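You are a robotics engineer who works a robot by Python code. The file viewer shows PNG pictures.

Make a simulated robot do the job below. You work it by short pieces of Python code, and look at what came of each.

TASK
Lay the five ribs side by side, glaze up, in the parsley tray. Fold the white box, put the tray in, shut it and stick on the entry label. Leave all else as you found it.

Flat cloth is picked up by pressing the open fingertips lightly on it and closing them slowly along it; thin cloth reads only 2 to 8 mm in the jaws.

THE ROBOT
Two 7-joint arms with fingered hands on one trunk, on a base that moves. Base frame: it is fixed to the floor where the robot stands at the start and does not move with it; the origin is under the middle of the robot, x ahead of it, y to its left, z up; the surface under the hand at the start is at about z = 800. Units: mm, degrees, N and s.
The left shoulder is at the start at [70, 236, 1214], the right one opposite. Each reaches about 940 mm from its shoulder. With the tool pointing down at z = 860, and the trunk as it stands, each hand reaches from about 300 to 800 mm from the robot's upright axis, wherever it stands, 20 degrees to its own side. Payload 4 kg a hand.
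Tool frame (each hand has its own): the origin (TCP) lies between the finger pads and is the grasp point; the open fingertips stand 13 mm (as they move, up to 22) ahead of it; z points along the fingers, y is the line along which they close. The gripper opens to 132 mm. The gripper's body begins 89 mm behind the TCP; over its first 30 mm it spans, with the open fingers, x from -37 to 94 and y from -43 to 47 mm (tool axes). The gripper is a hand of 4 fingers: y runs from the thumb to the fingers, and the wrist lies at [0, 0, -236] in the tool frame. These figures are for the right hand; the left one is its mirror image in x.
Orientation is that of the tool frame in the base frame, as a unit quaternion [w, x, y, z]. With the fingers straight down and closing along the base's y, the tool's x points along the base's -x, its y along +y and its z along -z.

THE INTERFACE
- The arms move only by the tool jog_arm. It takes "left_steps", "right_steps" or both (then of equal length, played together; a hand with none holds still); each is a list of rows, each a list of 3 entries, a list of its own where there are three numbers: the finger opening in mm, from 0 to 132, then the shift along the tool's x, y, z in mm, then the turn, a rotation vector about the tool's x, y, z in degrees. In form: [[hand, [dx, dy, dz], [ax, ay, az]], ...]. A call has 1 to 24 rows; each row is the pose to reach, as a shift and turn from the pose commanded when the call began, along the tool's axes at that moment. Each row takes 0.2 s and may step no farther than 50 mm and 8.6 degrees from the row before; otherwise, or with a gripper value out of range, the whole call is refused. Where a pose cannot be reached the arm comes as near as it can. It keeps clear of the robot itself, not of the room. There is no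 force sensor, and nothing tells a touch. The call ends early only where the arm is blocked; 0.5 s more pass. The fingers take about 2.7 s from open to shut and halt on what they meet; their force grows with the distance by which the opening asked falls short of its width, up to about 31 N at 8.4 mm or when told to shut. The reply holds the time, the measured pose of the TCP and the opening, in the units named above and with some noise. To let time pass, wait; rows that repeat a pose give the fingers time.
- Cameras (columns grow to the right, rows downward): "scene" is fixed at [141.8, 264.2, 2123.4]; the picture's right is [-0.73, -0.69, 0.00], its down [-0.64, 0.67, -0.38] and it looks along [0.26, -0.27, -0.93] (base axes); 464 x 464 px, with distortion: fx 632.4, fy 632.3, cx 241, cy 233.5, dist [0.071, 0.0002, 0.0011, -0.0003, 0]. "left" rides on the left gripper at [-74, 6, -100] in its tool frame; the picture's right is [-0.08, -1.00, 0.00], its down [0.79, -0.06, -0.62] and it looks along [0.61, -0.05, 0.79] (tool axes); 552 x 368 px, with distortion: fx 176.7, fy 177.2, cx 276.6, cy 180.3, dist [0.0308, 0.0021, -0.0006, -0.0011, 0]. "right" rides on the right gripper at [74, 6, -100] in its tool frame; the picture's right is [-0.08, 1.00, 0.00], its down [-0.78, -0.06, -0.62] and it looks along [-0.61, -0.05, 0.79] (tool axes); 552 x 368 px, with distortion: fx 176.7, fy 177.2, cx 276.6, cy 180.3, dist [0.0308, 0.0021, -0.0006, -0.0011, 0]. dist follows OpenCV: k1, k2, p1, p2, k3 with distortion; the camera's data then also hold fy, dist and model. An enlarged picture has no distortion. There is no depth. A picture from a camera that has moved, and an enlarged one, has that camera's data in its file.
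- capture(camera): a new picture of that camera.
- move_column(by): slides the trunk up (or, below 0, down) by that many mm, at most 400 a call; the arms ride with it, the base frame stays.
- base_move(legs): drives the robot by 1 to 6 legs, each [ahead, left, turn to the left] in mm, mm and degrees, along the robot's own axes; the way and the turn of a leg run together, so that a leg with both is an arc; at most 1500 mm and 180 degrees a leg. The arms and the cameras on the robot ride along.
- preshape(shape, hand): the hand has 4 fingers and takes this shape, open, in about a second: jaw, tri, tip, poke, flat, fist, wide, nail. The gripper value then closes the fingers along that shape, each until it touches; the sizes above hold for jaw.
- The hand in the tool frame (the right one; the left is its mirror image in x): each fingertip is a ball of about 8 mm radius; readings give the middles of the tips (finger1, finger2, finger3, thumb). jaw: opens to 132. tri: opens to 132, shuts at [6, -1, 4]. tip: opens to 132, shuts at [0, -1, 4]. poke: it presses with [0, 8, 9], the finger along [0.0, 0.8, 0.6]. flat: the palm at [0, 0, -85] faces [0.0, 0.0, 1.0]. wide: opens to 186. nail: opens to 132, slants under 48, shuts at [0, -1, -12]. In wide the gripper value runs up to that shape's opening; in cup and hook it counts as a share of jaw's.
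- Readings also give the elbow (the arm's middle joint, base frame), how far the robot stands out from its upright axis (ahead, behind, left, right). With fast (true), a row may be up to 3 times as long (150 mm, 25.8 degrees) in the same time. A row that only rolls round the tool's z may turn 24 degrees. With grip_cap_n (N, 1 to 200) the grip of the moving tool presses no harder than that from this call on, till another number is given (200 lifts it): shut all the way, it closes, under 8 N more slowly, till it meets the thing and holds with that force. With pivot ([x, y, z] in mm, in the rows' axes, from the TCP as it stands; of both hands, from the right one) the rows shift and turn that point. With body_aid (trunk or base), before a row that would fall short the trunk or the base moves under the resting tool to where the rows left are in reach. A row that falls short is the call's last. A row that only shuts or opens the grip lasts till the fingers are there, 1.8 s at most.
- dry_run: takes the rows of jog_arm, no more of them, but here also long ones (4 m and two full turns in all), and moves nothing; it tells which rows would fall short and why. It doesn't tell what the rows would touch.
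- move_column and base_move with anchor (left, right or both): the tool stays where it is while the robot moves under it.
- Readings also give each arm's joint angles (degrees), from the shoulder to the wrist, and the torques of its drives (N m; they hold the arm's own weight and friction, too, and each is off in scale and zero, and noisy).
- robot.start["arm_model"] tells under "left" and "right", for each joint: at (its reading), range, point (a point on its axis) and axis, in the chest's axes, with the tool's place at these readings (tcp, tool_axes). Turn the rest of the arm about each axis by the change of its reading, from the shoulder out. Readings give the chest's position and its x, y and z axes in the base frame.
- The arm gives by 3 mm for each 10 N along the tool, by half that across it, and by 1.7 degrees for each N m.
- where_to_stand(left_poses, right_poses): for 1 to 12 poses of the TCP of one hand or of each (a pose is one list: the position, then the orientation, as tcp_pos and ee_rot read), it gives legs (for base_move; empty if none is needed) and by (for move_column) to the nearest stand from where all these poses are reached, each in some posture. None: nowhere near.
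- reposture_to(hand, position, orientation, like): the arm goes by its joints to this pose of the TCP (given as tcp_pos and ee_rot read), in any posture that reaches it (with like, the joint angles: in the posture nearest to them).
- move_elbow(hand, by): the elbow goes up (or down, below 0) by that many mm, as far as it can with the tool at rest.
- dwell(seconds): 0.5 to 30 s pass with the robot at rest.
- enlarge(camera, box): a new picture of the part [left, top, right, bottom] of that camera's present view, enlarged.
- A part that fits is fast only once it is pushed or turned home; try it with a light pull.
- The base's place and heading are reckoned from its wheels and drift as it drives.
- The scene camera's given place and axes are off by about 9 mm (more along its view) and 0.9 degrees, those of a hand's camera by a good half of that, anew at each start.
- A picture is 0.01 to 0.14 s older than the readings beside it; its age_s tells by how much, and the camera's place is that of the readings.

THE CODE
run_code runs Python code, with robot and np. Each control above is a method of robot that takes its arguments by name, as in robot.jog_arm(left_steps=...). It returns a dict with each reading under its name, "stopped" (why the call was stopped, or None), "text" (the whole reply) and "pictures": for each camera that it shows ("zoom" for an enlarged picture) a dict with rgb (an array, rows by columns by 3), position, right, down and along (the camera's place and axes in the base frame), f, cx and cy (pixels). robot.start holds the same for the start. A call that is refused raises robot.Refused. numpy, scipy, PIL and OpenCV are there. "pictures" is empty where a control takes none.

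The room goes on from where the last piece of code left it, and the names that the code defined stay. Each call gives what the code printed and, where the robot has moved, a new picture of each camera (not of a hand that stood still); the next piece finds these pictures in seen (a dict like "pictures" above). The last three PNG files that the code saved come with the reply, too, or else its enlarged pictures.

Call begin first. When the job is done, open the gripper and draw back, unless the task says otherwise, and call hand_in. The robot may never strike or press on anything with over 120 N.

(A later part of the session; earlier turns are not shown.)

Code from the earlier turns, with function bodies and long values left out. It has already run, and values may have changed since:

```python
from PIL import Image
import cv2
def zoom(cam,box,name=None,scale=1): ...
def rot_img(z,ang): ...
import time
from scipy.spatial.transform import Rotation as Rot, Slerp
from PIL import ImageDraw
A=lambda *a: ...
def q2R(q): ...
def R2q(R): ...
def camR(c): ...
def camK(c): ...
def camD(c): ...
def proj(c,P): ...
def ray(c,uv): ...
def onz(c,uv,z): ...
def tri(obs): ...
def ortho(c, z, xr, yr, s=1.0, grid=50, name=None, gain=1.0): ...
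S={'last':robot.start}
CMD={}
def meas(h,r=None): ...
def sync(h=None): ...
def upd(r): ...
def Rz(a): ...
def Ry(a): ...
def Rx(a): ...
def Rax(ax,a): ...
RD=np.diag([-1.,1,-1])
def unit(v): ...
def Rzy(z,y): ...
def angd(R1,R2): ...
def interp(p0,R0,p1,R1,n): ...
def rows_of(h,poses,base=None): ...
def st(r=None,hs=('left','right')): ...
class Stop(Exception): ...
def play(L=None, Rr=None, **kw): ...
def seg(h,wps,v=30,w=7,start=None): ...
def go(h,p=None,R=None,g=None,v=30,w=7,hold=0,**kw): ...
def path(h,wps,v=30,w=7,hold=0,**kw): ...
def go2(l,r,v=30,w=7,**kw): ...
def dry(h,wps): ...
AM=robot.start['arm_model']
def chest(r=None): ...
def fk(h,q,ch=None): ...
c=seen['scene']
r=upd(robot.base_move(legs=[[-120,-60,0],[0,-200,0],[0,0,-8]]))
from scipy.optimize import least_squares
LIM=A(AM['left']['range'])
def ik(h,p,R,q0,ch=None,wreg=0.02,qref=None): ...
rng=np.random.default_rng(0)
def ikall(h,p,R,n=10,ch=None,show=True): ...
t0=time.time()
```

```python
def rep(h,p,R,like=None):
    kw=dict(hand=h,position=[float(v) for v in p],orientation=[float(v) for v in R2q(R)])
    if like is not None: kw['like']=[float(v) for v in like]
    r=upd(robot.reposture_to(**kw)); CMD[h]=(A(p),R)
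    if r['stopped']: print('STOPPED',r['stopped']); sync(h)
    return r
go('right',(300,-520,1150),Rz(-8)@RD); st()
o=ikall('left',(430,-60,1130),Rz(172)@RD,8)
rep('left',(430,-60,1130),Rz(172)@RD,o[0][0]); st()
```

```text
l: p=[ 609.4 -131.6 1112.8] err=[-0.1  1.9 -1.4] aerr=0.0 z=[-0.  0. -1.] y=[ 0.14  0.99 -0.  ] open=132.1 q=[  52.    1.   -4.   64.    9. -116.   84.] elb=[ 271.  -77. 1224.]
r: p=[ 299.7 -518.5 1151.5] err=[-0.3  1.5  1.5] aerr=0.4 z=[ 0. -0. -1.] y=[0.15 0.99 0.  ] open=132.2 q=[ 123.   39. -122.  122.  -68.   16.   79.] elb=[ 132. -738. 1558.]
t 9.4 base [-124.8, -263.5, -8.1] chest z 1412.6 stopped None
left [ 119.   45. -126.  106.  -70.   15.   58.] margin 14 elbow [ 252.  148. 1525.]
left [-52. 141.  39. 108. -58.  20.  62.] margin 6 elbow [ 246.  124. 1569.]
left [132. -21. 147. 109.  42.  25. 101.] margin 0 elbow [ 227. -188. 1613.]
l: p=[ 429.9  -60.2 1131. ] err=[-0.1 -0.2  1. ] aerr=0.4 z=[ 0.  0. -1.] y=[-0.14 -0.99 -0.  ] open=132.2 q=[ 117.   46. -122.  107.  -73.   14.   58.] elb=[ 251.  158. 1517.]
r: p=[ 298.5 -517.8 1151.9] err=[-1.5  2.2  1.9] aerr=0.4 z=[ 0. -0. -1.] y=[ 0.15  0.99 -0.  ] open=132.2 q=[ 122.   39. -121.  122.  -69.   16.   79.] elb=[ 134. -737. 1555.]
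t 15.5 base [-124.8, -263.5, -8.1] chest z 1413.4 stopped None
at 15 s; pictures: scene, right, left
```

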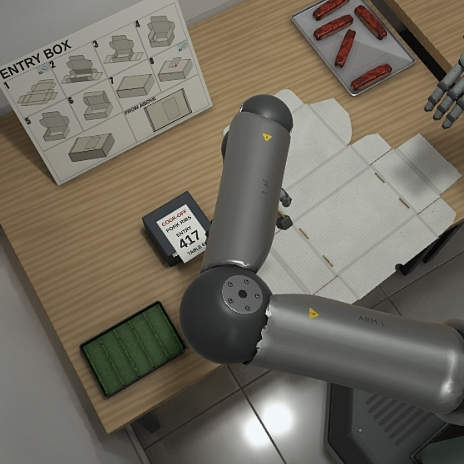

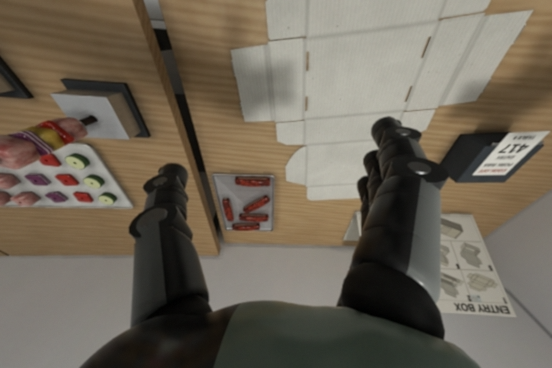

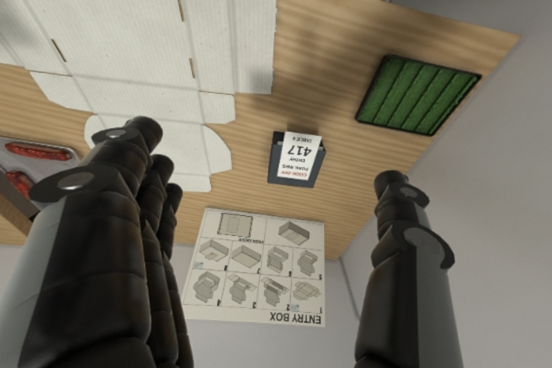

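```python
def pm(R,h='right'): pass
go('right',(300,-340,1000),Rz(-8)@Ry(15)@RD); robot.dwell(seconds=0.5)
r=upd(robot.capture(camera='right')); c=r['pictures']['right']
print({k:v for k,v in c.items() if k!='rgb'})
z=zoom('right',[0,0,184,123]); print(z['rgb'].shape,{k:v for k,v in z.items() if k!='rgb'})
z=zoom('right',[184,0,368,184]); print(z['rgb'].shape,{k:v for k,v in z.items() if k!='rgb'})
st()
```

```text
{'position': array([ 257.5, -323.6, 1116.7]), 'right': array([ 0.21,  0.98, -0.02]), 'down': array([ 0.9 , -0.19,  0.4 ]), 'along': array([ 0.38, -0.1 , -0.92]), 'f': 176.7, 'cx': 276.6, 'cy': 180.3, 'fy': 177.2, 'dist': array([ 0.03,  0.  , -0.  , -0.  ,  0.  ]), 'model': 'radial', 'age_s': 0.051}
(372, 552, 3) {'position': array([ 257.5, -323.6, 1116.7]), 'right': array([ 0.21,  0.98, -0.02]), 'down': array([ 0.9 , -0.19,  0.4 ]), 'along': array([ 0.38, -0.1 , -0.92]), 'f': 549.3, 'cx': 810.9, 'cy': 535.8, 'age_s': 0.051}
(372, 552, 3) {'position': array([ 257.5, -323.6, 1116.7]), 'right': array([ 0.21,  0.98, -0.02]), 'down': array([ 0.9 , -0.19,  0.4 ]), 'along': array([ 0.38, -0.1 , -0.92]), 'f': 370.2, 'cx': 276.8, 'cy': 364.4, 'age_s': 0.051}
l: p=[ 430.2  -59.9 1130.6] err=[0.2 0.1 0.6] aerr=0.3 z=[ 0. -0. -1.] y=[-0.14 -0.99 -0.  ] open=132.2 q=[ 117.   46. -122.  107.  -73.   13.   58.] elb=[ 253.  158. 1520.]
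r: p=[ 299.6 -337.4 1001. ] err=[-0.4  2.6  1. ] aerr=0.4 z=[-0.25  0.04 -0.97] y=[0.14 0.99 0.  ] open=132.2 q=[  97.    8. -120.   94.  -62.   19.   86.] elb=[ 255. -574. 1444.]
t 17.6 base [-124.8, -263.5, -8.1] chest z 1414.9 stopped None
at 18 s; pictures: scene, right, 033_zoom.png, 034_zoom.png
```

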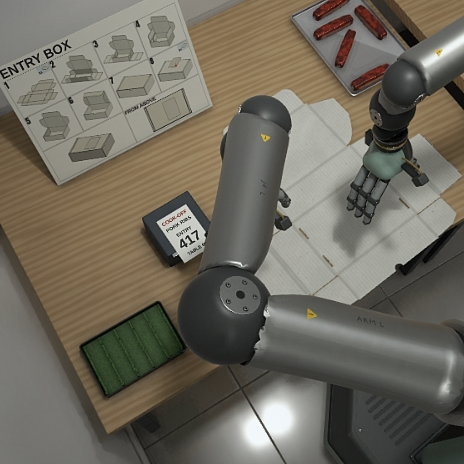

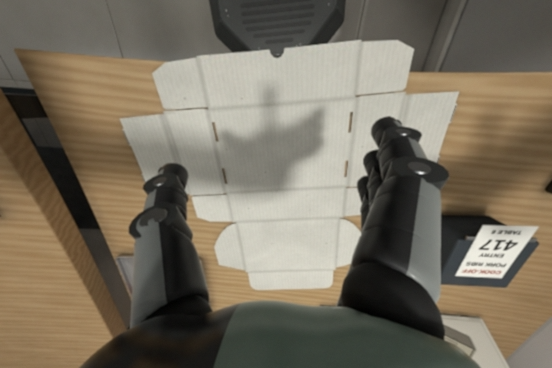

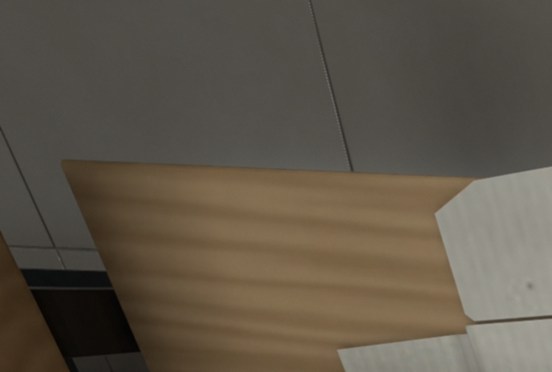

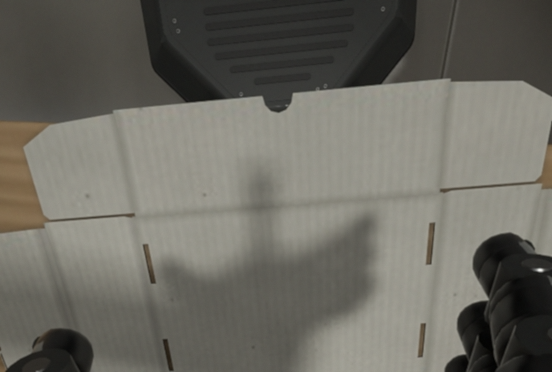

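```python
SZ={'scene':(464,464),'left':(552,368),'right':(552,368)}
F0={'scene':632.4,'left':176.7,'right':176.7}
def hi(cam,k=3,box=None):
    W,H=SZ[cam]; box=box or (0,0,W,H)
    tw,th=W/k,H/k
    nx=int(np.ceil((box[2]-box[0])/tw*1.04-0.05));ny=int(np.ceil((box[3]-box[1])/th*1.04-0.05))
    xs=np.linspace(box[0],box[2]-tw,nx) if nx>1 else [np.clip((box[0]+box[2]-tw)/2,0,W-tw)]
    ys=np.linspace(box[1],box[3]-th,ny) if ny>1 else [np.clip((box[1]+box[3]-th)/2,0,H-th)]
    T=[zoom(cam,[float(x),float(y),float(x+tw),float(y+th)]) for y in ys for x in xs]
    f=F0[cam]*k
    lo=np.min([[-t['cx']/t['f'],-t['cy']/t['f']] for t in T],0);hi_=np.max([[(t['rgb'].shape[1]-1-t['cx'])/t['f'],(t['rgb'].shape[0]-1-t['cy'])/t['f']] for t in T],0)
    Wn,Hn=((hi_-lo)*f).astype(int);cx,cy=-lo*f
    acc=np.zeros((Hn,Wn,3),np.float32);wt=np.zeros((Hn,Wn),np.float32)
    for t in T:
        s=f/t['f'];M=np.array([[s,0,cx-s*t['cx']],[0,s,cy-s*t['cy']]])
        h_,w_=t['rgb'].shape[:2]
        wm=np.outer(np.minimum(np.arange(h_),np.arange(h_)[::-1]).clip(0,12),np.minimum(np.arange(w_),np.arange(w_)[::-1]).clip(0,12)).astype(np.float32)+1e-3
        w=cv2.warpAffine(wm,M,(Wn,Hn));acc+=cv2.warpAffine(t['rgb'].astype(np.float32),M,(Wn,Hn),flags=cv2.INTER_CUBIC,borderMode=cv2.BORDER_REPLICATE)*w[...,None];wt+=w
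    c=dict(rgb=np.clip(acc/np.maximum(wt,1e-6)[...,None],0,255).astype(np.uint8),f=f,cx=cx,cy=cy,cam=cam)
    for key in ('position','right','down','along'): c[key]=np.mean([t[key] for t in T],0)
    c['raw']={key:c[key].copy() for key in ('position','right','down','along')}
    if cam!='scene': c['tcp']=meas(cam)
    return fix(c)
CAL={}
def fix(c,cam=None):
    cam=cam or c.get('cam')
    if 'raw' not in c:
        c=dict(c);c['raw']={key:A(c[key]) for key in ('position','right','down','along')};c['cam']=cam
    if cam in CAL:
        M=camR(c['raw']);x=CAL[cam]
        c['position']=c['raw']['position']+M.T@x[:3]
        M2=Rot.from_rotvec(np.radians(x[3:6])).as_matrix()@M
        c['right'],c['down'],c['along']=M2
    return c
def Ropt(h,yaw,tilt=0,roll=0):
    return Rz(yaw)@Ry(tilt)@Rx(roll)@(RD if h=='right' else Rz(180)@RD)
V=[]
t0=time.time()
V.append(hi('right',3));print(time.time()-t0,V[-1]['rgb'].shape,robot.dwell(seconds=.5)['time'])
go('right',(300,-560,1000),Ropt('right',50,0),hold=1);V.append(hi('right',3))
go('right',(480,-500,980),Ropt('right',120,0),hold=1);V.append(hi('right',3))
go('right',(200,-340,900),Ropt('right',-8,-10),hold=1);V.append(hi('right',3))
st()
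ortho(V[0],802,(150,780),(-650,0),1.6,name='a.png')
ortho(V[2],802,(150,780),(-650,0),1.6,name='b.png')
Image.fromarray(V[3]['rgb'][::-1,::-1]).save('c.png')
```

```text
13.29521656036377 (1074, 1575, 3) 18.6
l: p=[ 429.8  -60.1 1129.7] err=[-0.2 -0.1 -0.3] aerr=0.3 z=[ 0. -0. -1.] y=[-0.14 -0.99 -0.  ] open=132.2 q=[ 117.   46. -122.  107.  -73.   14.   58.] elb=[ 253.  157. 1519.]
r: p=[ 200.1 -340.2  901.9] err=[ 0.1 -0.2  1.9] aerr=0.2 z=[ 0.17 -0.02 -0.98] y=[0.14 0.99 0.  ] open=132.2 q=[  74.   10. -117.  116.  -73.  -37.  107.] elb=[ 237. -587. 1305.]
t 28.5 base [-124.8, -263.5, -8.1] chest z 1413.3 stopped None
at 29 s; pictures: scene, right, a.png, b.png, c.png
```

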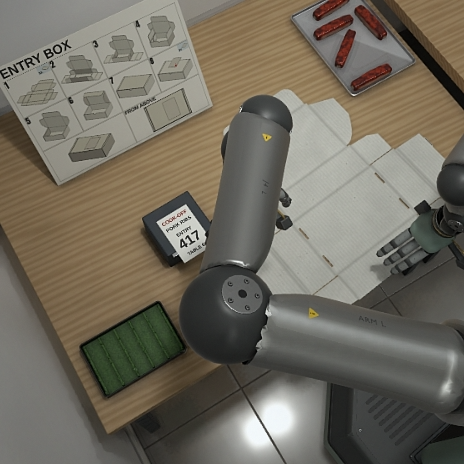

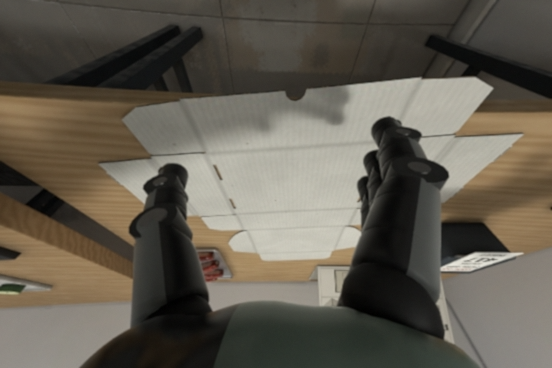

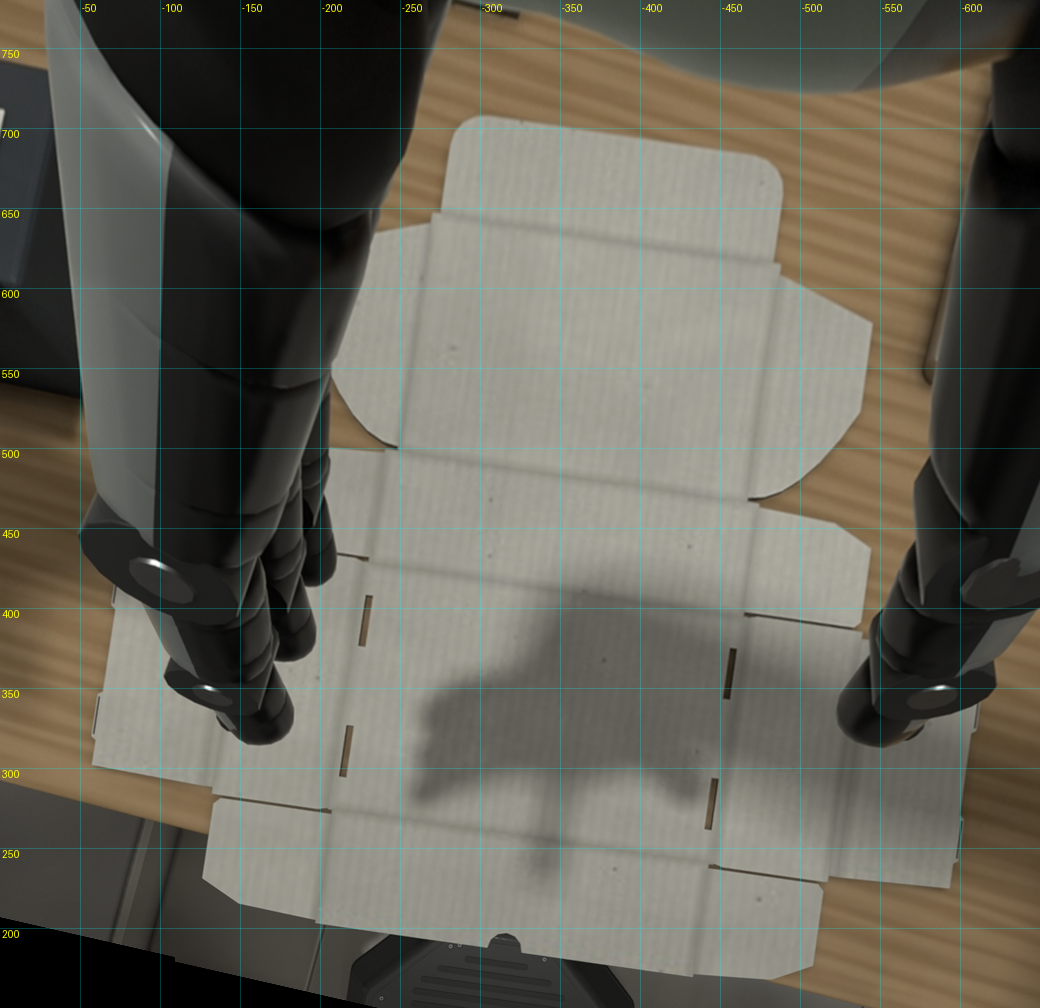

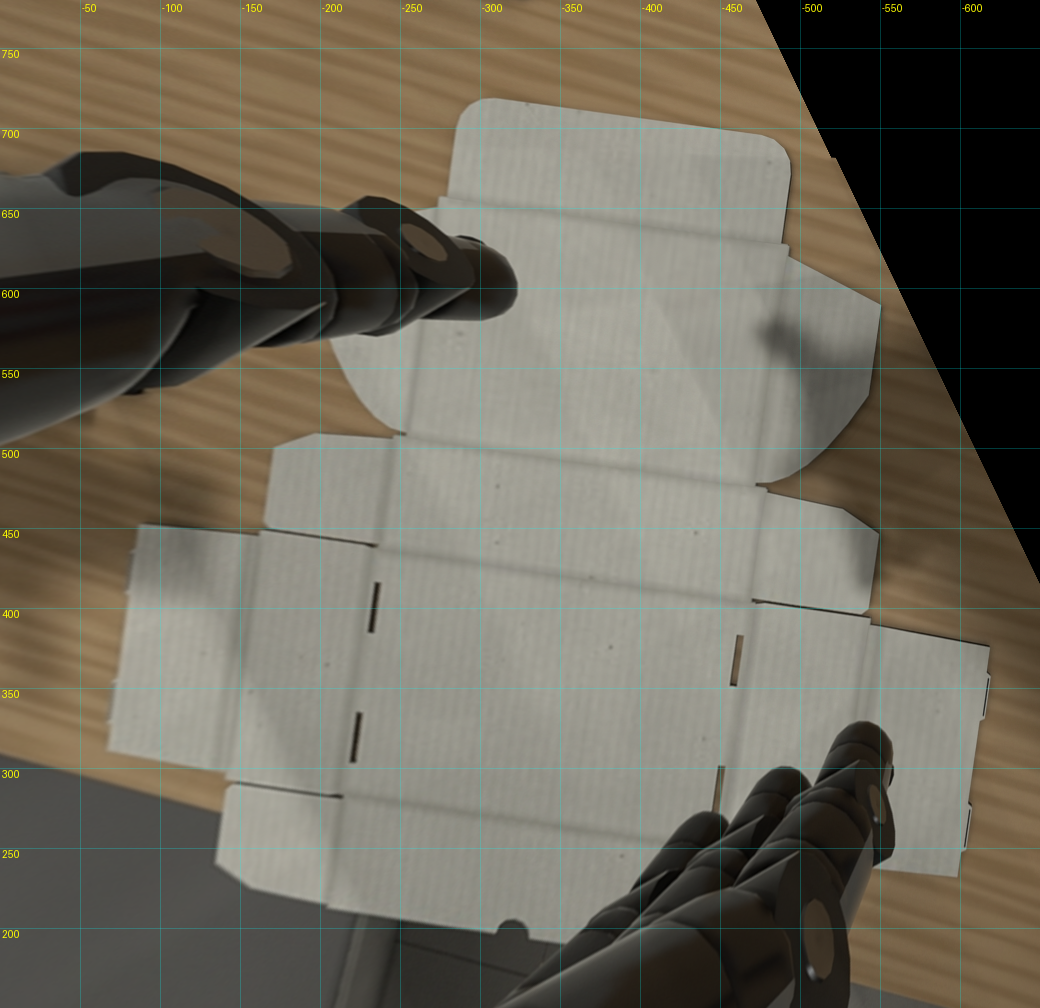

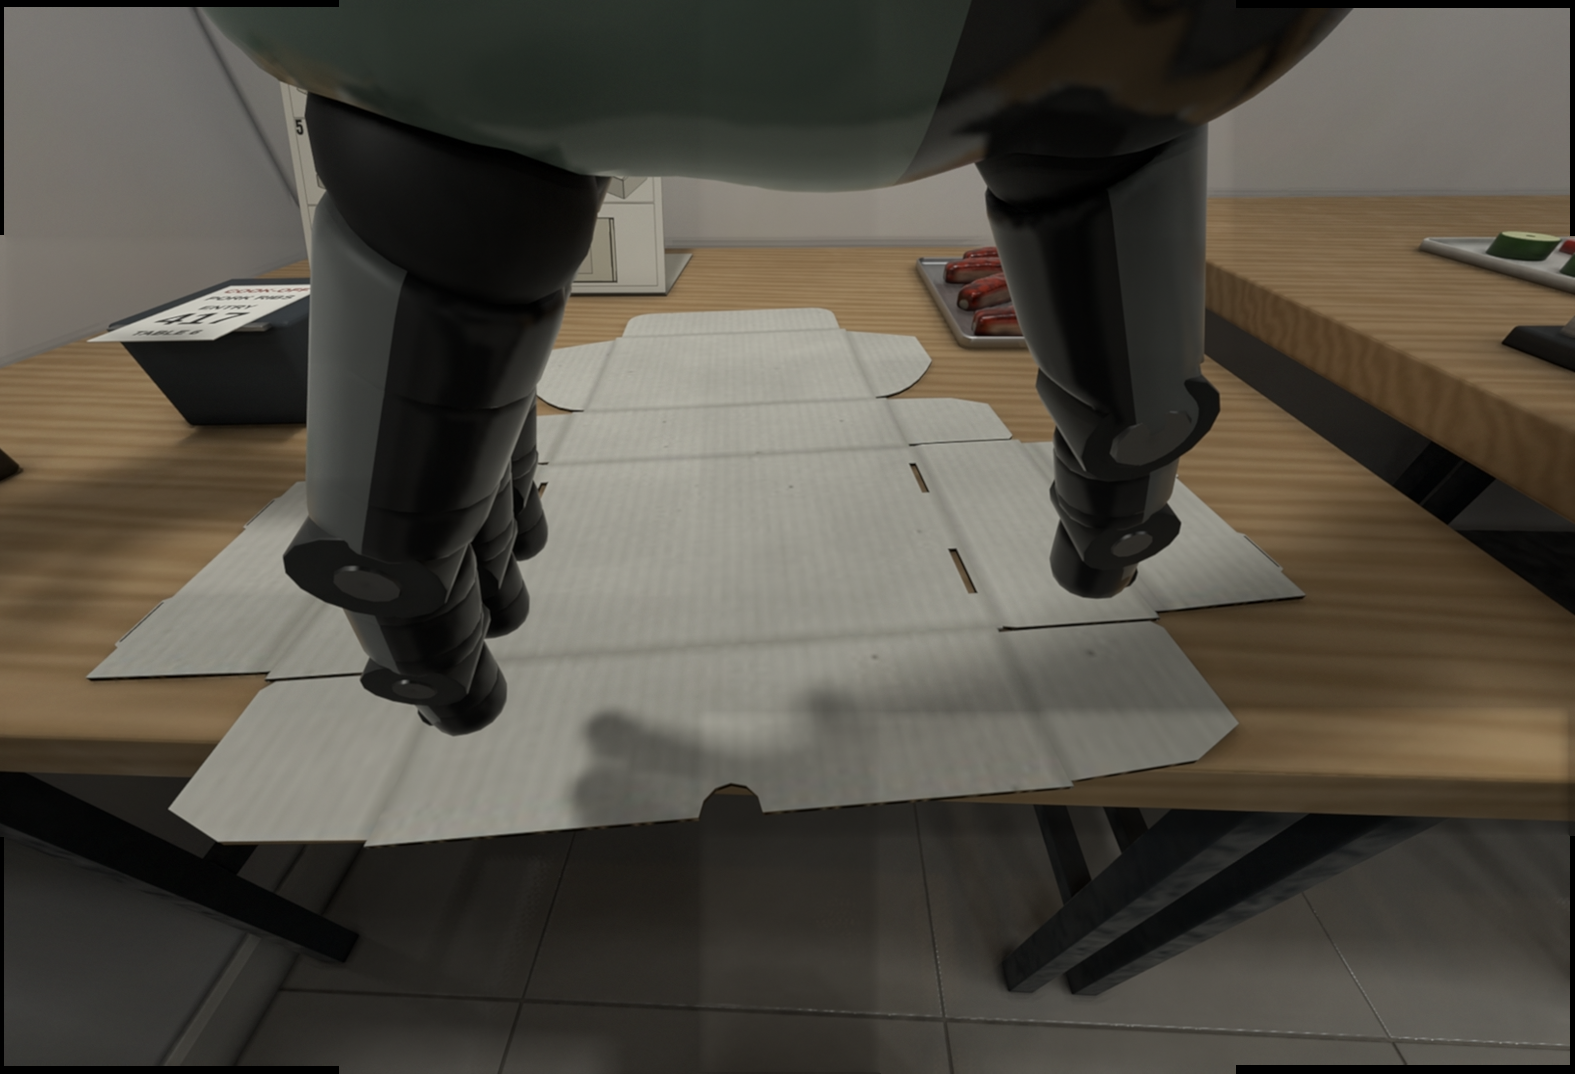

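```python
go('right',(250,-600,1050),Ropt('right',-8,0));
go('left',(300,-260,1000),Ropt('left',-8,15),hold=1);V.append(hi('left',3))
go('left',(380,-130,990),Ropt('left',-60,0),hold=1);V.append(hi('left',3))
go('left',(540,-200,1000),Ropt('left',-130,0),hold=1);V.append(hi('left',3))
go('left',(230,-200,900),Ropt('left',-25,-5),hold=1);V.append(hi('left',3))
go('left',(300,60,1000),Ropt('left',-8,0))
go('left',(370,170,950),Ropt('left',-14,0),hold=1);VT=[hi('left',3)]
st()
V.append(hi('scene',3))
ortho(V[-1],802,(150,780),(-650,0),1.6,name='a.png')
Image.fromarray(VT[0]['rgb'][::-1,::-1]).save('c.png')
```

```text
l: p=[370.4 170.2 949.4] err=[ 0.4  0.2 -0.6] aerr=0.4 z=[-0. -0. -1.] y=[-0.24 -0.97  0.  ] open=132.2 q=[  80.   76. -107.   95.  -63.   -5.   13.] elb=[ 139.  271. 1394.]
r: p=[ 250.5 -598.7 1050.5] err=[0.5 1.3 0.5] aerr=0.4 z=[ 0. -0. -1.] y=[0.15 0.99 0.  ] open=132.2 q=[ 101.   58. -116.  124.  -73.   -5.   64.] elb=[  81. -811. 1450.]
t 48.4 base [-124.8, -263.5, -8.1] chest z 1424.3 stopped None
at 48 s; pictures: scene, right, left, a.png, c.png
```

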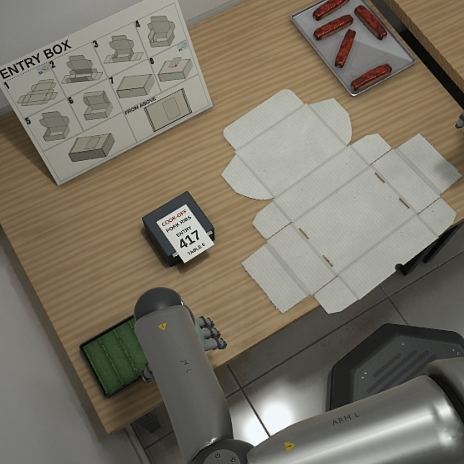

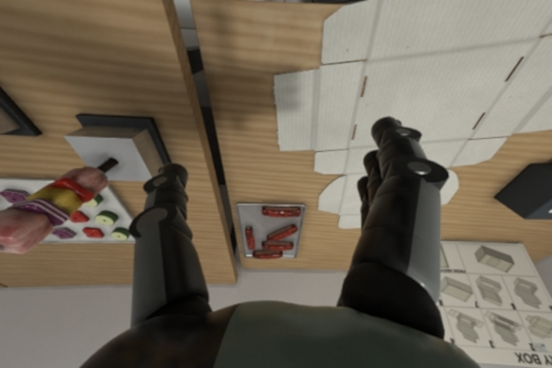

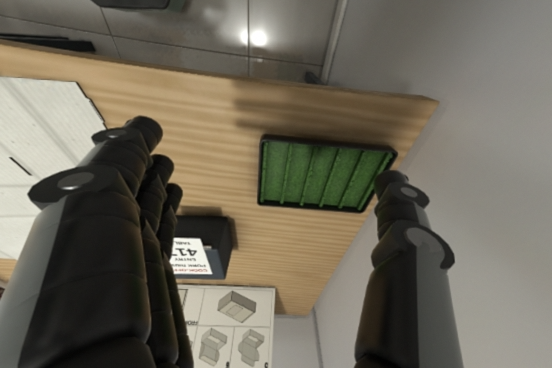

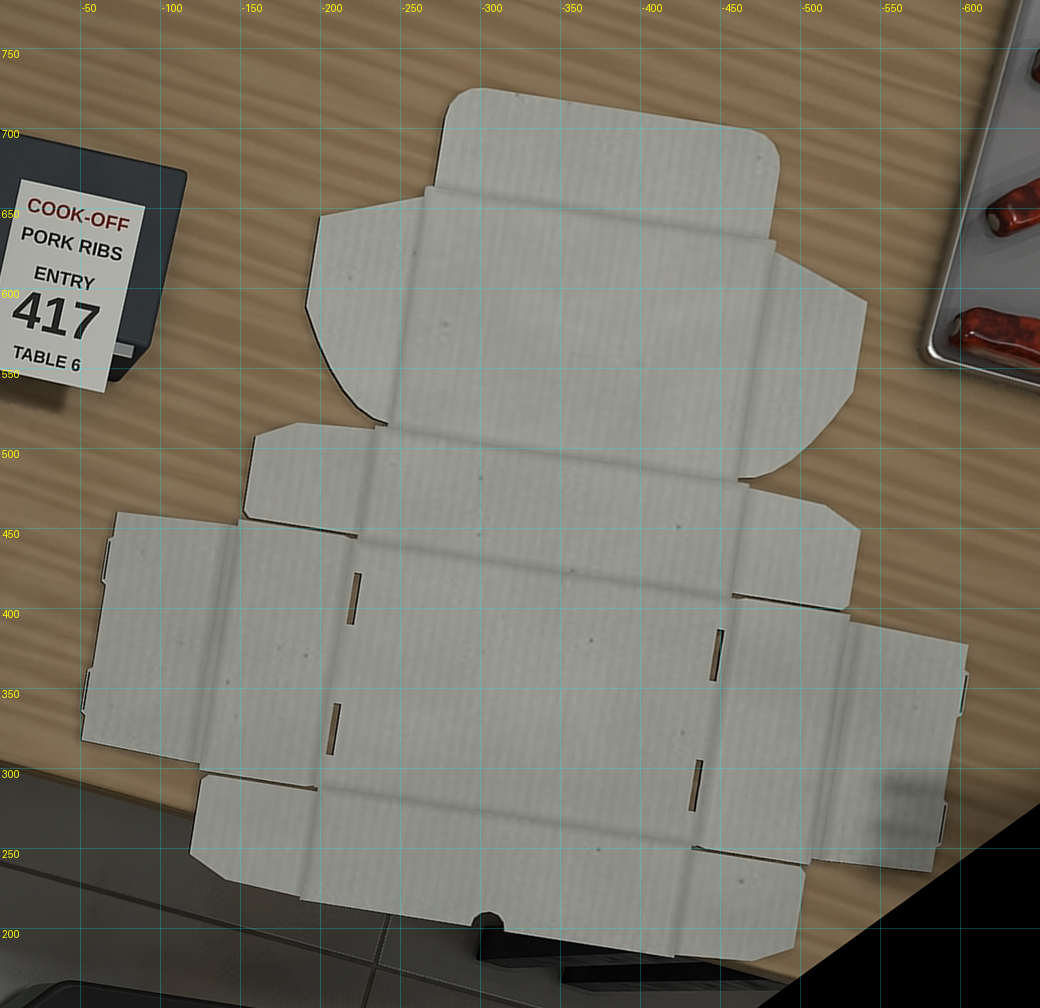

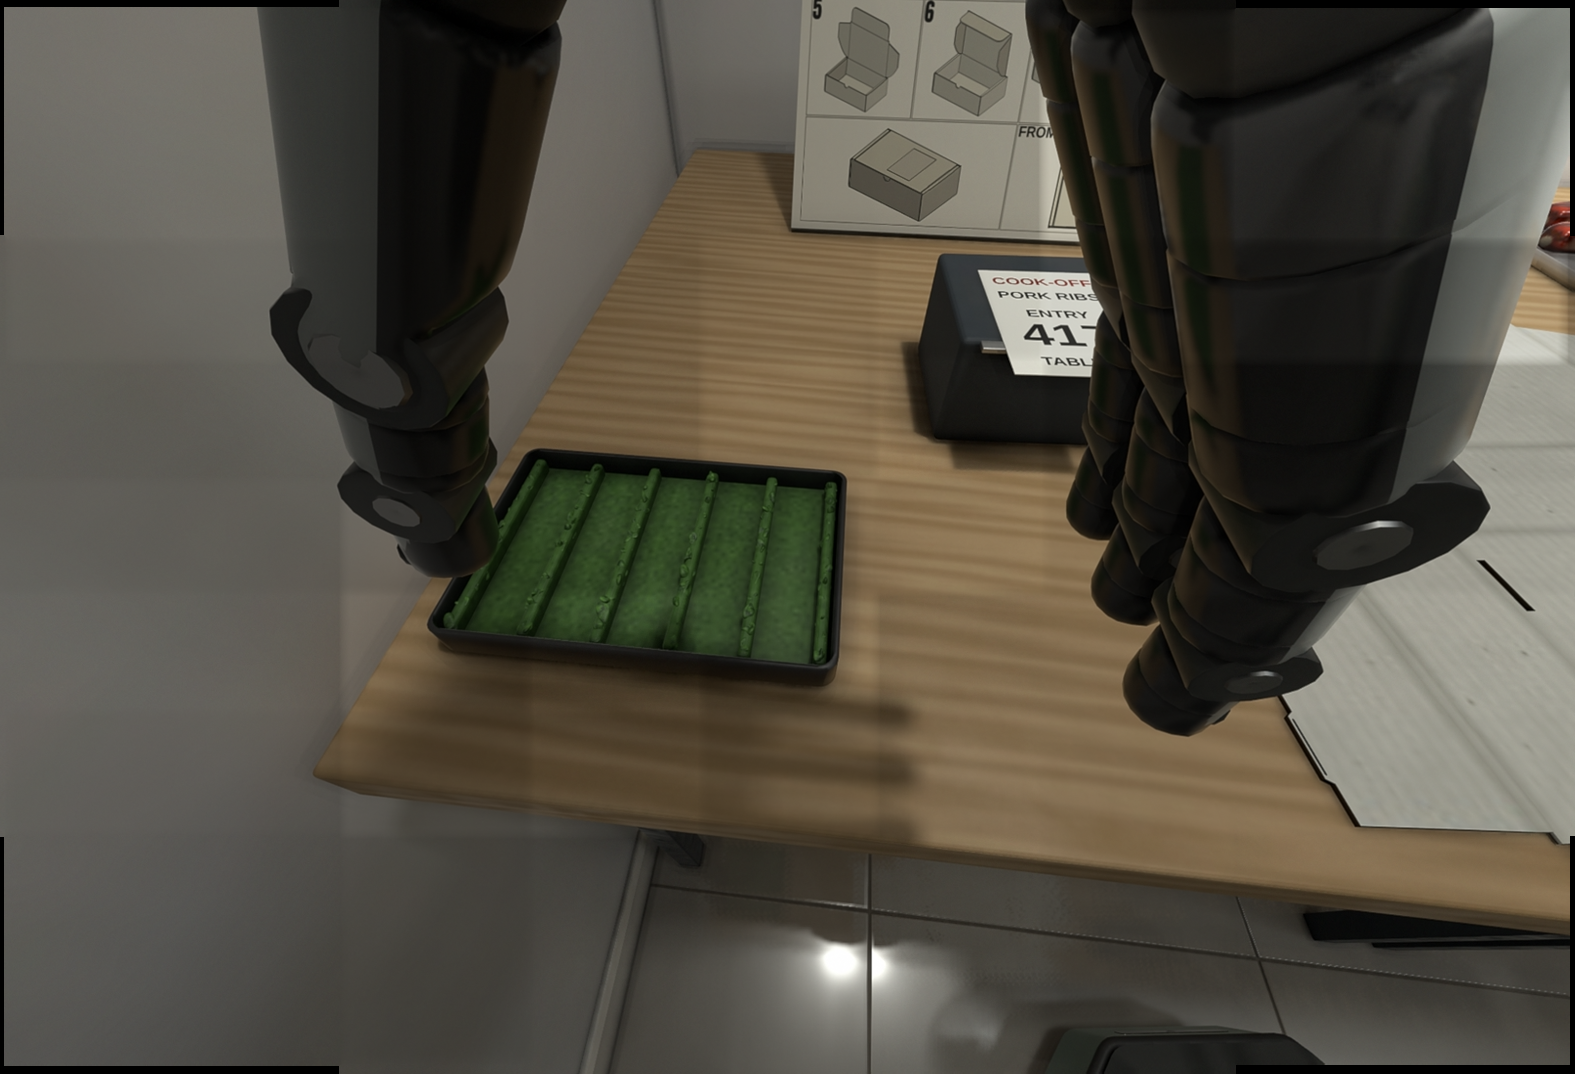

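```python
def patch(c,x,y,z,hw,s=2):
    return np.array(ortho(c,z,(x-hw,x+hw),(y-hw,y+hw),s,grid=0).convert('L')).astype(np.float32)
def px2w(u,v): return (780-v/1.6,-u/1.6)
feats=[px2w(*p) for p in [(357,575),(351,623),(337,705),(330,753),(720,631),(714,680),(699,761),(692,809),(355,537),(316,789),(735,596),(695,848),(488,915),(388,424),(742,481),(426,190),(775,241),(867,302),(320,217),(117,513),(82,740),(968,646),(932,871),(190,853),(300,899),(203,772),(243,517),(848,611),(807,865),(591,640),(255,436),(860,530)]]
def match(Vs,feats,z=802,srch=18):
    obs=[]
    ref=V[8]
    for j,(x,y) in enumerate(feats):
        T=patch(ref,x,y,z,9)
        for i,c in enumerate(Vs):
            I=patch(c,x,y,z,9+srch)
            if (I==0).mean()>0.02: continue
            m=cv2.matchTemplate(I,T,cv2.TM_CCOEFF_NORMED);_,mx,_,(u,v)=cv2.minMaxLoc(m)
            if mx<0.72 or u in(0,m.shape[1]-1) or v in (0,m.shape[0]-1): continue
            du=0.5*(m[v,u-1]-m[v,u+1])/(m[v,u-1]-2*m[v,u]+m[v,u+1]);dv=0.5*(m[v-1,u]-m[v+1,u])/(m[v-1,u]-2*m[v,u]+m[v+1,u])
            X=x-((v+dv)/2-srch);Y=y-((u+du)/2-srch)
            obs.append((i,j,proj(c,[X,Y,z])[0],mx))
    return obs
def ba(Vs,obs,x0=None):
    names=['right','left','scene']
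    nf=len(feats)
    def unpack(x):
        for k,n in enumerate(names): CAL[n]=x[6*k:6*k+6]
        return x[18],x[19:19+2*nf].reshape(nf,2)
    byv={i:[o for o in obs if o[0]==i] for i in range(len(Vs))}
    def f(x):
        z,F=unpack(x);res=[]
        for i,os_ in byv.items():
            if not os_: continue
            c=fix(Vs[i]);P=np.atleast_2d(onz(c,[o[2] for o in os_],z))[:,:2]
            res.append((P-F[[o[1] for o in os_]]).ravel())
        pri=np.r_[x[:3]/4,x[3:6]/0.4,x[6:9]/4,x[9:12]/0.4,x[12:15]/10,x[15:18]/0.7]*0.7
        return np.r_[np.concatenate(res),pri,(F-A(feats)).ravel()*0.001]
    if x0 is None: x0=np.r_[np.zeros(18),802,A(feats).ravel()]
    s=least_squares(f,x0,loss='soft_l1',f_scale=1.0,max_nfev=40)
    z,F=unpack(s.x)
    for i,os_ in byv.items():
        if not os_: continue
        c=fix(Vs[i]);P=np.atleast_2d(onz(c,[o[2] for o in os_],z))[:,:2];d=P-F[[o[1] for o in os_]]
        print(i,c['cam'],len(os_),'med',np.median(d,0),'mad',np.median(np.abs(d),0))
    return s.x,z,F
obs=match(V,feats);print(len(obs))
x,zb,FE=ba(V,obs);print(CAL,zb)
```

```text
180
0 right 26 med [0.51 0.31] mad [0.62 0.31]
1 right 25 med [-0.05  0.45] mad [0.15 0.45]
2 right 25 med [ 0.36 -0.15] mad [0.36 0.49]
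3 right 16 med [-0.5  -0.63] mad [0.58 0.7 ]
4 left 18 med [-0.6  0.6] mad [0.81 0.67]
5 left 14 med [ 0.23 -0.25] mad [0.23 0.3 ]
6 left 12 med [-0.61 -0.32] mad [0.93 0.39]
7 left 13 med [-0.21 -0.88] mad [0.21 0.88]
8 scene 31 med [0.   0.02] mad [0.11 0.12]
{'right': array([ 1.24,  3.15,  1.54,  0.25, -0.  ,  0.43]), 'left': array([ 0.6 , -3.79, 16.7 , -0.12,  0.28,  0.93]), 'scene': array([ 7.9 , -1.25, -1.6 ,  0.23, -0.18,  1.18])} 802.8325019983304
at 48 s; pictures: none, as the robot has not moved
```

```python
def tips(h,r=None):
    r=r or S['last'];p,R=meas(h,r);return A(r[h+'_fingertips'])@R.T+p
def drawtips(c,T,rad=8):
    I=Image.fromarray(c['rgb']);D=ImageDraw.Draw(I)
    for t in T:
        d=unit(t-c['position']);a=unit(np.cross(d,[0.3,0.5,0.8]));b=np.cross(d,a)
        pts=proj(c,[t+rad*(a*np.cos(u)+b*np.sin(u)) for u in np.linspace(0,6.29,30)])
        if np.isfinite(pts).all(): D.line([tuple(q) for q in pts],fill=(255,0,0),width=1)
    return I
TL=A([[-23,74,5],[0,74,5],[23,74,5],[0,-76,4]])
out=[]
for c in (V[3],VT[0]):
    c=fix(c);p,R=c['tcp']
    I=drawtips(c,TL@R.T+p)
    out.append(np.array(I)[300:700,330:1330][::-1,::-1])
Image.fromarray(np.clip(np.vstack(out)*1.5,0,255).astype(np.uint8)).resize((1500,1200)).save('a.png')
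```

```text
at 48 s; pictures: a.png
```

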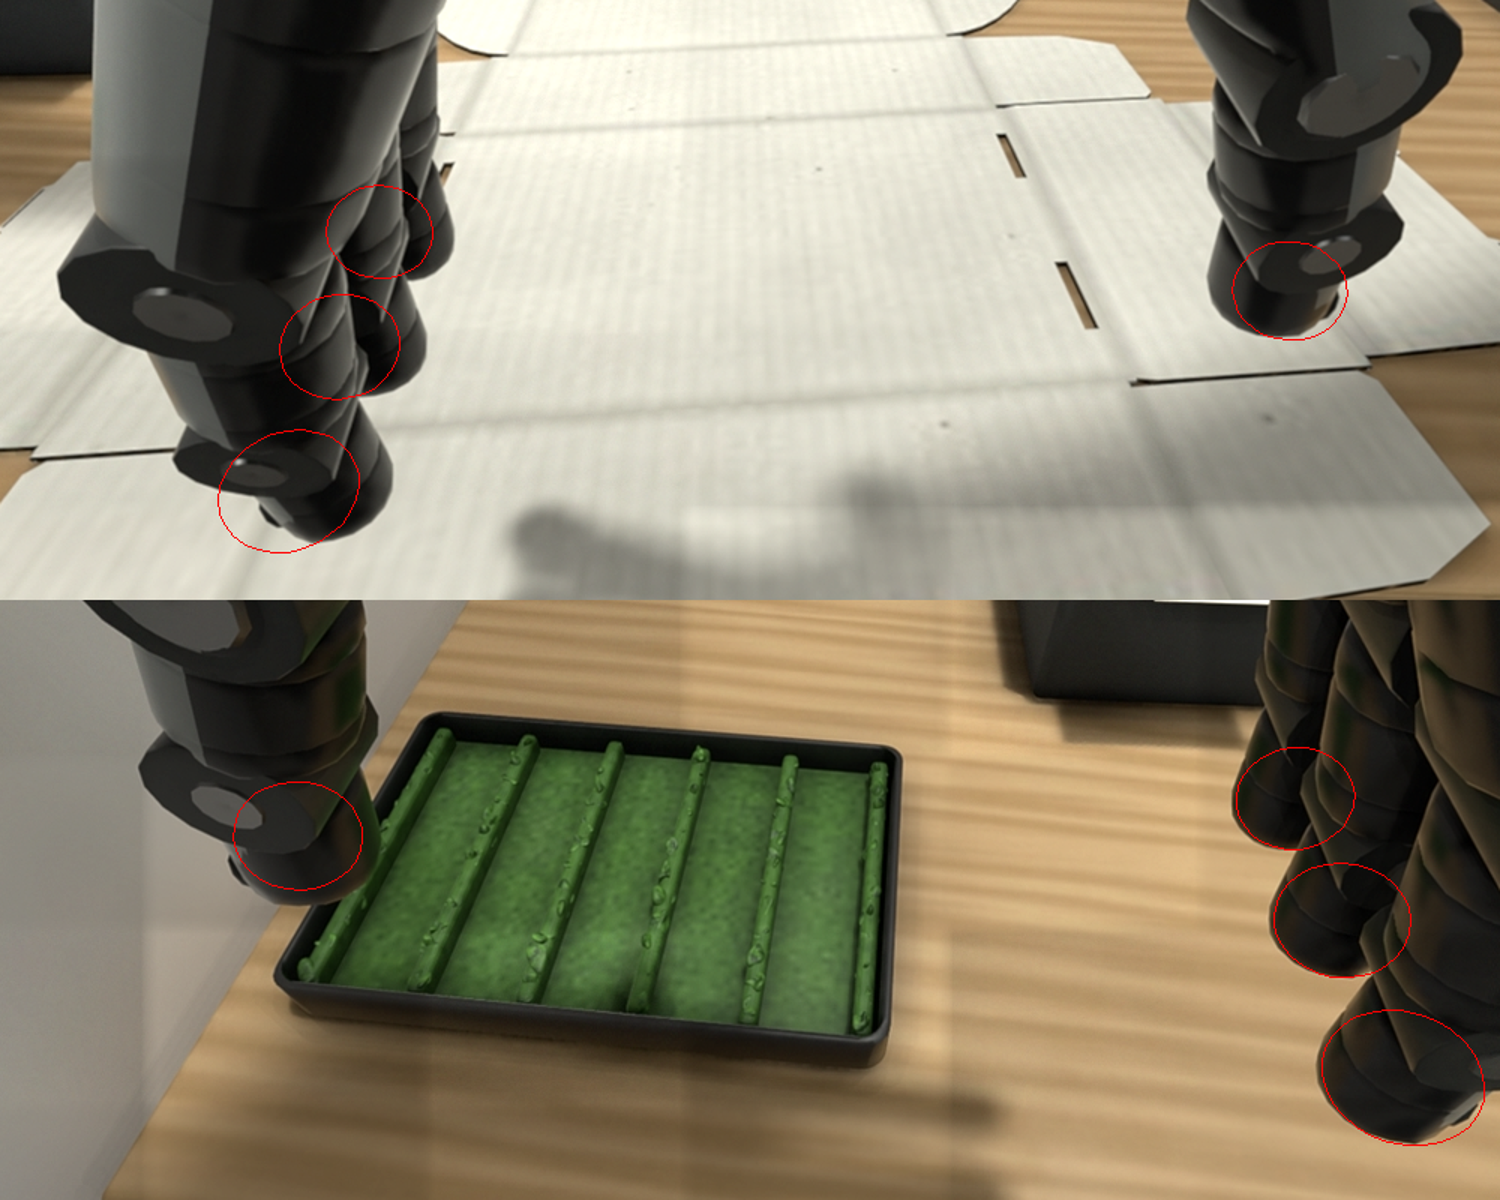

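```python
def Fest(h,r,r0):
    q=r[h+'_joint angles'];p,R,pts,ax=fk(h,q,chest(r))
    J=np.array([np.cross(ax[i],(p-pts[i])/1000) for i in range(7)])
    dt=A(r[h+'_joint torques'])-A(r0[h+'_joint torques'])
    return -np.linalg.lstsq(J,dt,rcond=None)[0]
go('left',(400,50,900),Ropt('left',-14,0),g=20)
go('left',(400,50,826),hold=2)
r0=S['last']
for z in np.arange(824,809,-1.5):
    r=go('left',(400,50,z))
    print(z,meas('left')[0],Fest('left',r,r0),A(r['left_fingertips'])[:,1:].ravel(),r['left_opening'])
go('left',(400,50,880))
```

```text
824.0 [399.7  48.9 822.8] [ 0.05 -0.42 -0.99] [ 18.1   4.6  18.2   5.6  18.3   5.7 -19.3   3.3] 21.1
822.5 [399.7  49.  822.7] [ 0.77 -0.83 -1.28] [ 18.1   4.6  18.2   5.6  18.3   5.7 -19.3   3.3] 21.2
821.0 [399.2  49.1 822.3] [-0.43 -0.54 -0.01] [ 18.1   4.6  18.2   5.6  18.3   5.7 -19.3   3.3] 21.2
819.5 [400.   50.  820.9] [-0.1  -0.99 -0.17] [ 18.1   4.6  18.2   5.6  18.3   5.7 -19.3   3.3] 21.2
818.0 [399.5  49.  818.6] [ 0.49 -1.2  -1.44] [ 18.1   4.6  18.2   5.6  18.3   5.7 -19.3   3.3] 21.2
816.5 [398.9  49.1 817.2] [ 0.99 -1.37 -1.46] [ 18.1   4.6  18.2   5.6  18.3   5.7 -19.3   3.3] 21.2
815.0 [399.9  50.3 814.2] [-0.21 -0.33  0.58] [ 18.1   4.6  18.2   5.6  18.3   5.7 -19.3   3.3] 21.2
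813.5 [400.3  50.7 814.3] [ 0.6  -0.76  0.64] [ 18.1   4.6  18.2   5.6  18.3   5.7 -19.3   3.3] 21.2
812.0 [401.   51.2 814.1] [ 0.23 -0.82  2.71] [ 18.1   4.6  18.2   5.6  18.3   5.7 -19.2   2.4] 21.1
810.5 [401.   51.1 813.9] [-0.37  0.2   6.64] [ 18.1   4.6  18.2   5.6  18.3   5.7 -19.2   2.4] 21.5
at 59 s; pictures: scene, left
```

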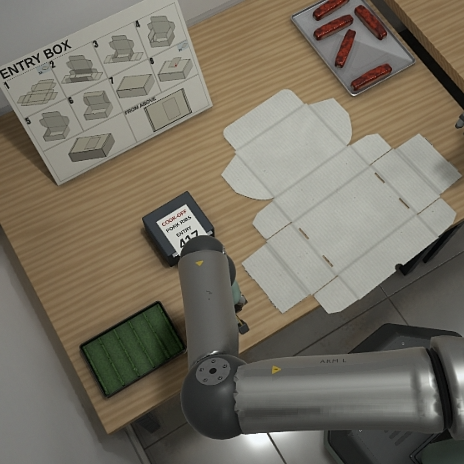

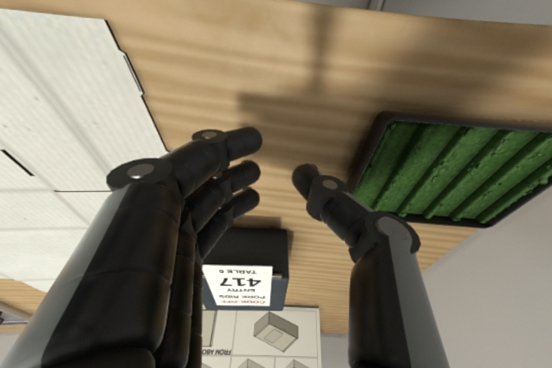

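```python
go('left',(330,60,1000),g=132)
c1=hi('right',2)
go('right',(400,-620,1100),Ropt('right',-60,0),hold=1)
c2=hi('right',2); st()
Image.fromarray(c1['rgb']).save('a.png');Image.fromarray(c2['rgb']).save('b.png')
```

```text
l: p=[330.2  60.4 999.9] err=[ 0.2  0.4 -0.1] aerr=0.3 z=[ 0. -0. -1.] y=[-0.24 -0.97 -0.  ] open=132.0 q=[  82.   74. -102.  117.  -73.  -11.   36.] elb=[ 151.  265. 1400.]
r: p=[ 399.3 -620.2 1102. ] err=[-0.7 -0.2  2. ] aerr=0.3 z=[ 0.  0. -1.] y=[0.86 0.5  0.  ] open=132.2 q=[ 106.   42. -117.   93.  -73.   11.  102.] elb=[ 150. -754. 1490.]
t 63.0 base [-124.8, -263.5, -8.1] chest z 1424.2 stopped None
at 63 s; pictures: scene, right, left, a.png, b.png
```

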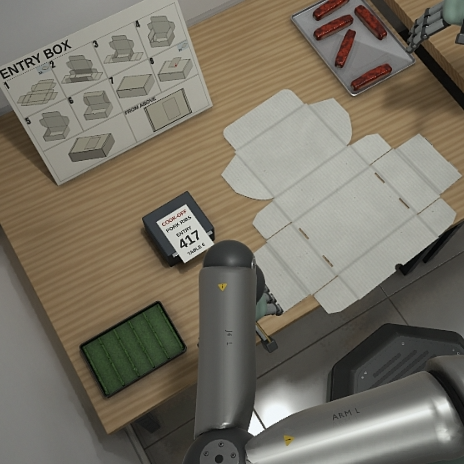

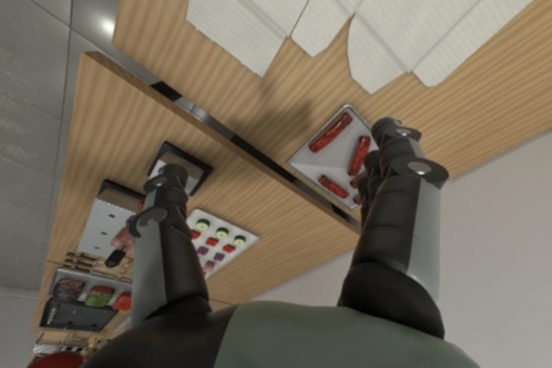

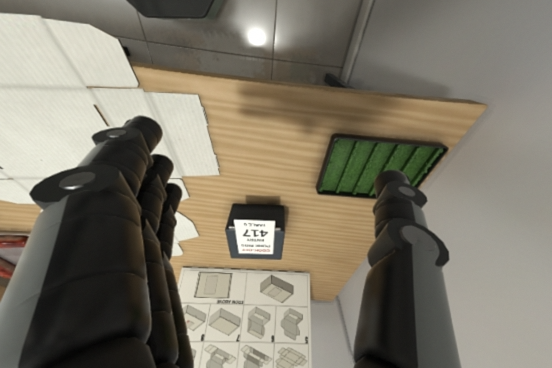

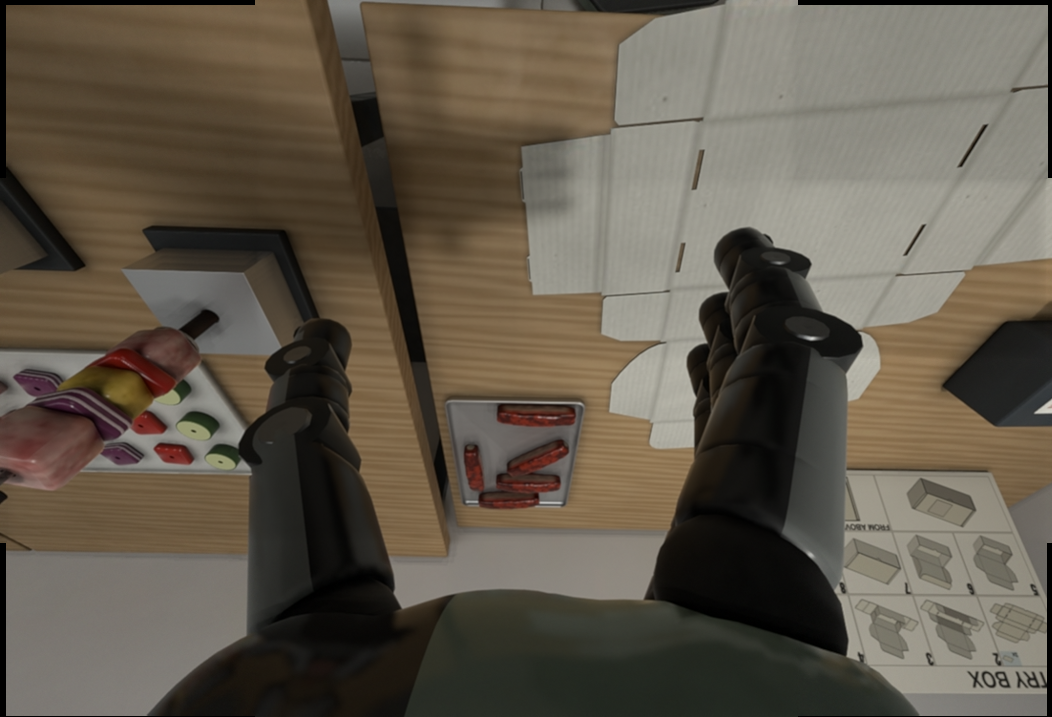

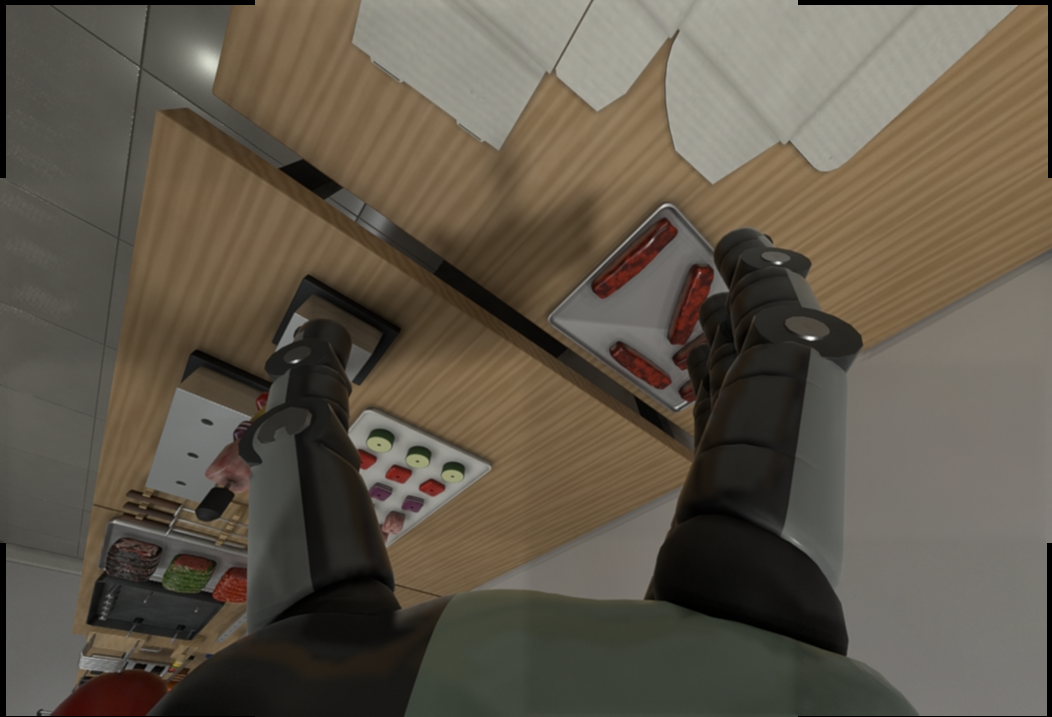

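```python
print('stand base corner',tri([(c1,(145,228)),(c2,(306,276))]))
print('stand base corner2',tri([(c1,(287,231)),(c2,(400,328))]))
print('meat top',tri([(c1,(25,450)),(c2,(228,468))]))
print('pan corner',tri([(c1,(448,401)),(c2,(550,318))]),tri([(c1,(583,403)),(c2,(668,204))]))
print('table corner',tri([(c1,(361,3)),(c2,(213,93))]))
ph=A(520,-330,1080); xr=unit(ph-fix(V[8])['position'])
zt=unit(A(1,0,0)-xr*xr[0]); Rs=np.stack([xr,np.cross(zt,xr),zt],1)
print(dry('right',[((450,-480,1100),Ropt('right',0,-30)),(ph,Rs)]))
Rs2=np.stack([-xr,np.cross(zt,-xr),zt],1)
print(Rs,Ropt('right',0,-90))
```

```text
stand base corner (array([ 224.1 , -817.01,  901.29]), [36.44264304088368, 36.442643040883866])
stand base corner2 (array([  308.13, -1049.58,   555.81]), [19.592296016104047, 19.592296016104083])
meat top (array([ 272.19, -858.34, 1047.44]), [2.5685294977814412, 2.5685294977813915])
pan corner (array([ 505.89, -765.48,  814.11]), [0.8735269892497438, 0.8735269892498422]) (array([ 550.75, -585.81,  812.92]), [1.9795809043889736, 1.9795809043886996])
table corner (array([ 121.76, -689.59,  807.65]), [1.9134205333493242, 1.9134205333495065])
right hand would fall short: row 2 (row 2: joint 3, 5 at its end (1 is at the shoulder); short by 5.0 mm and 2.0 degrees; another posture of the arm reaches the last pose; with body_aid the robot looks for a place from which the rows are in reach)
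right fingertips at the last pose, as now bent (base frame): [[532.0, -275.0, 1028.0], [525.0, -264.0, 1047.0], [518.0, -254.0, 1066.0], [523.0, -394.0, 1120.0]]
[[ 0.3  -0.    0.95]
 [-0.47  0.87  0.15]
 [-0.83 -0.49  0.27]] [[-0.  0.  1.]
 [ 0.  1.  0.]
 [-1.  0. -0.]]
at 63 s; pictures: scene
```

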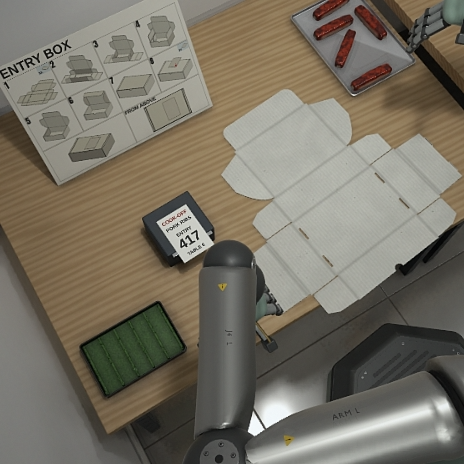

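```python
ph=A(520,-330,1080)
for a in (0,-20,-40,-60):
    Rt=Rax(xr,a)@Rs
    print(a,Rt[:,2],dry('right',[((450,-480,1100),Ropt('right',0,-30)),(ph,Rt)])[:110])
```

```text
0 [0.95 0.15 0.27] right hand would fall short: row 2 (row 2: joint 3, 5 at its end (1 is at the shoulder); short by 5.0 mm and 2
-20 [0.9  0.44 0.08] every row is in reach
right fingertips at the last pose, as now bent (base frame): [[507.0, -281.0, 1022.0], [
-40 [ 0.73  0.67 -0.11] every row is in reach
right fingertips at the last pose, as now bent (base frame): [[485.0, -295.0, 1022.0], [
-60 [ 0.48  0.83 -0.29] every row is in reach
right fingertips at the last pose, as now bent (base frame): [[468.0, -313.0, 1026.0], [
at 63 s; pictures: scene
```

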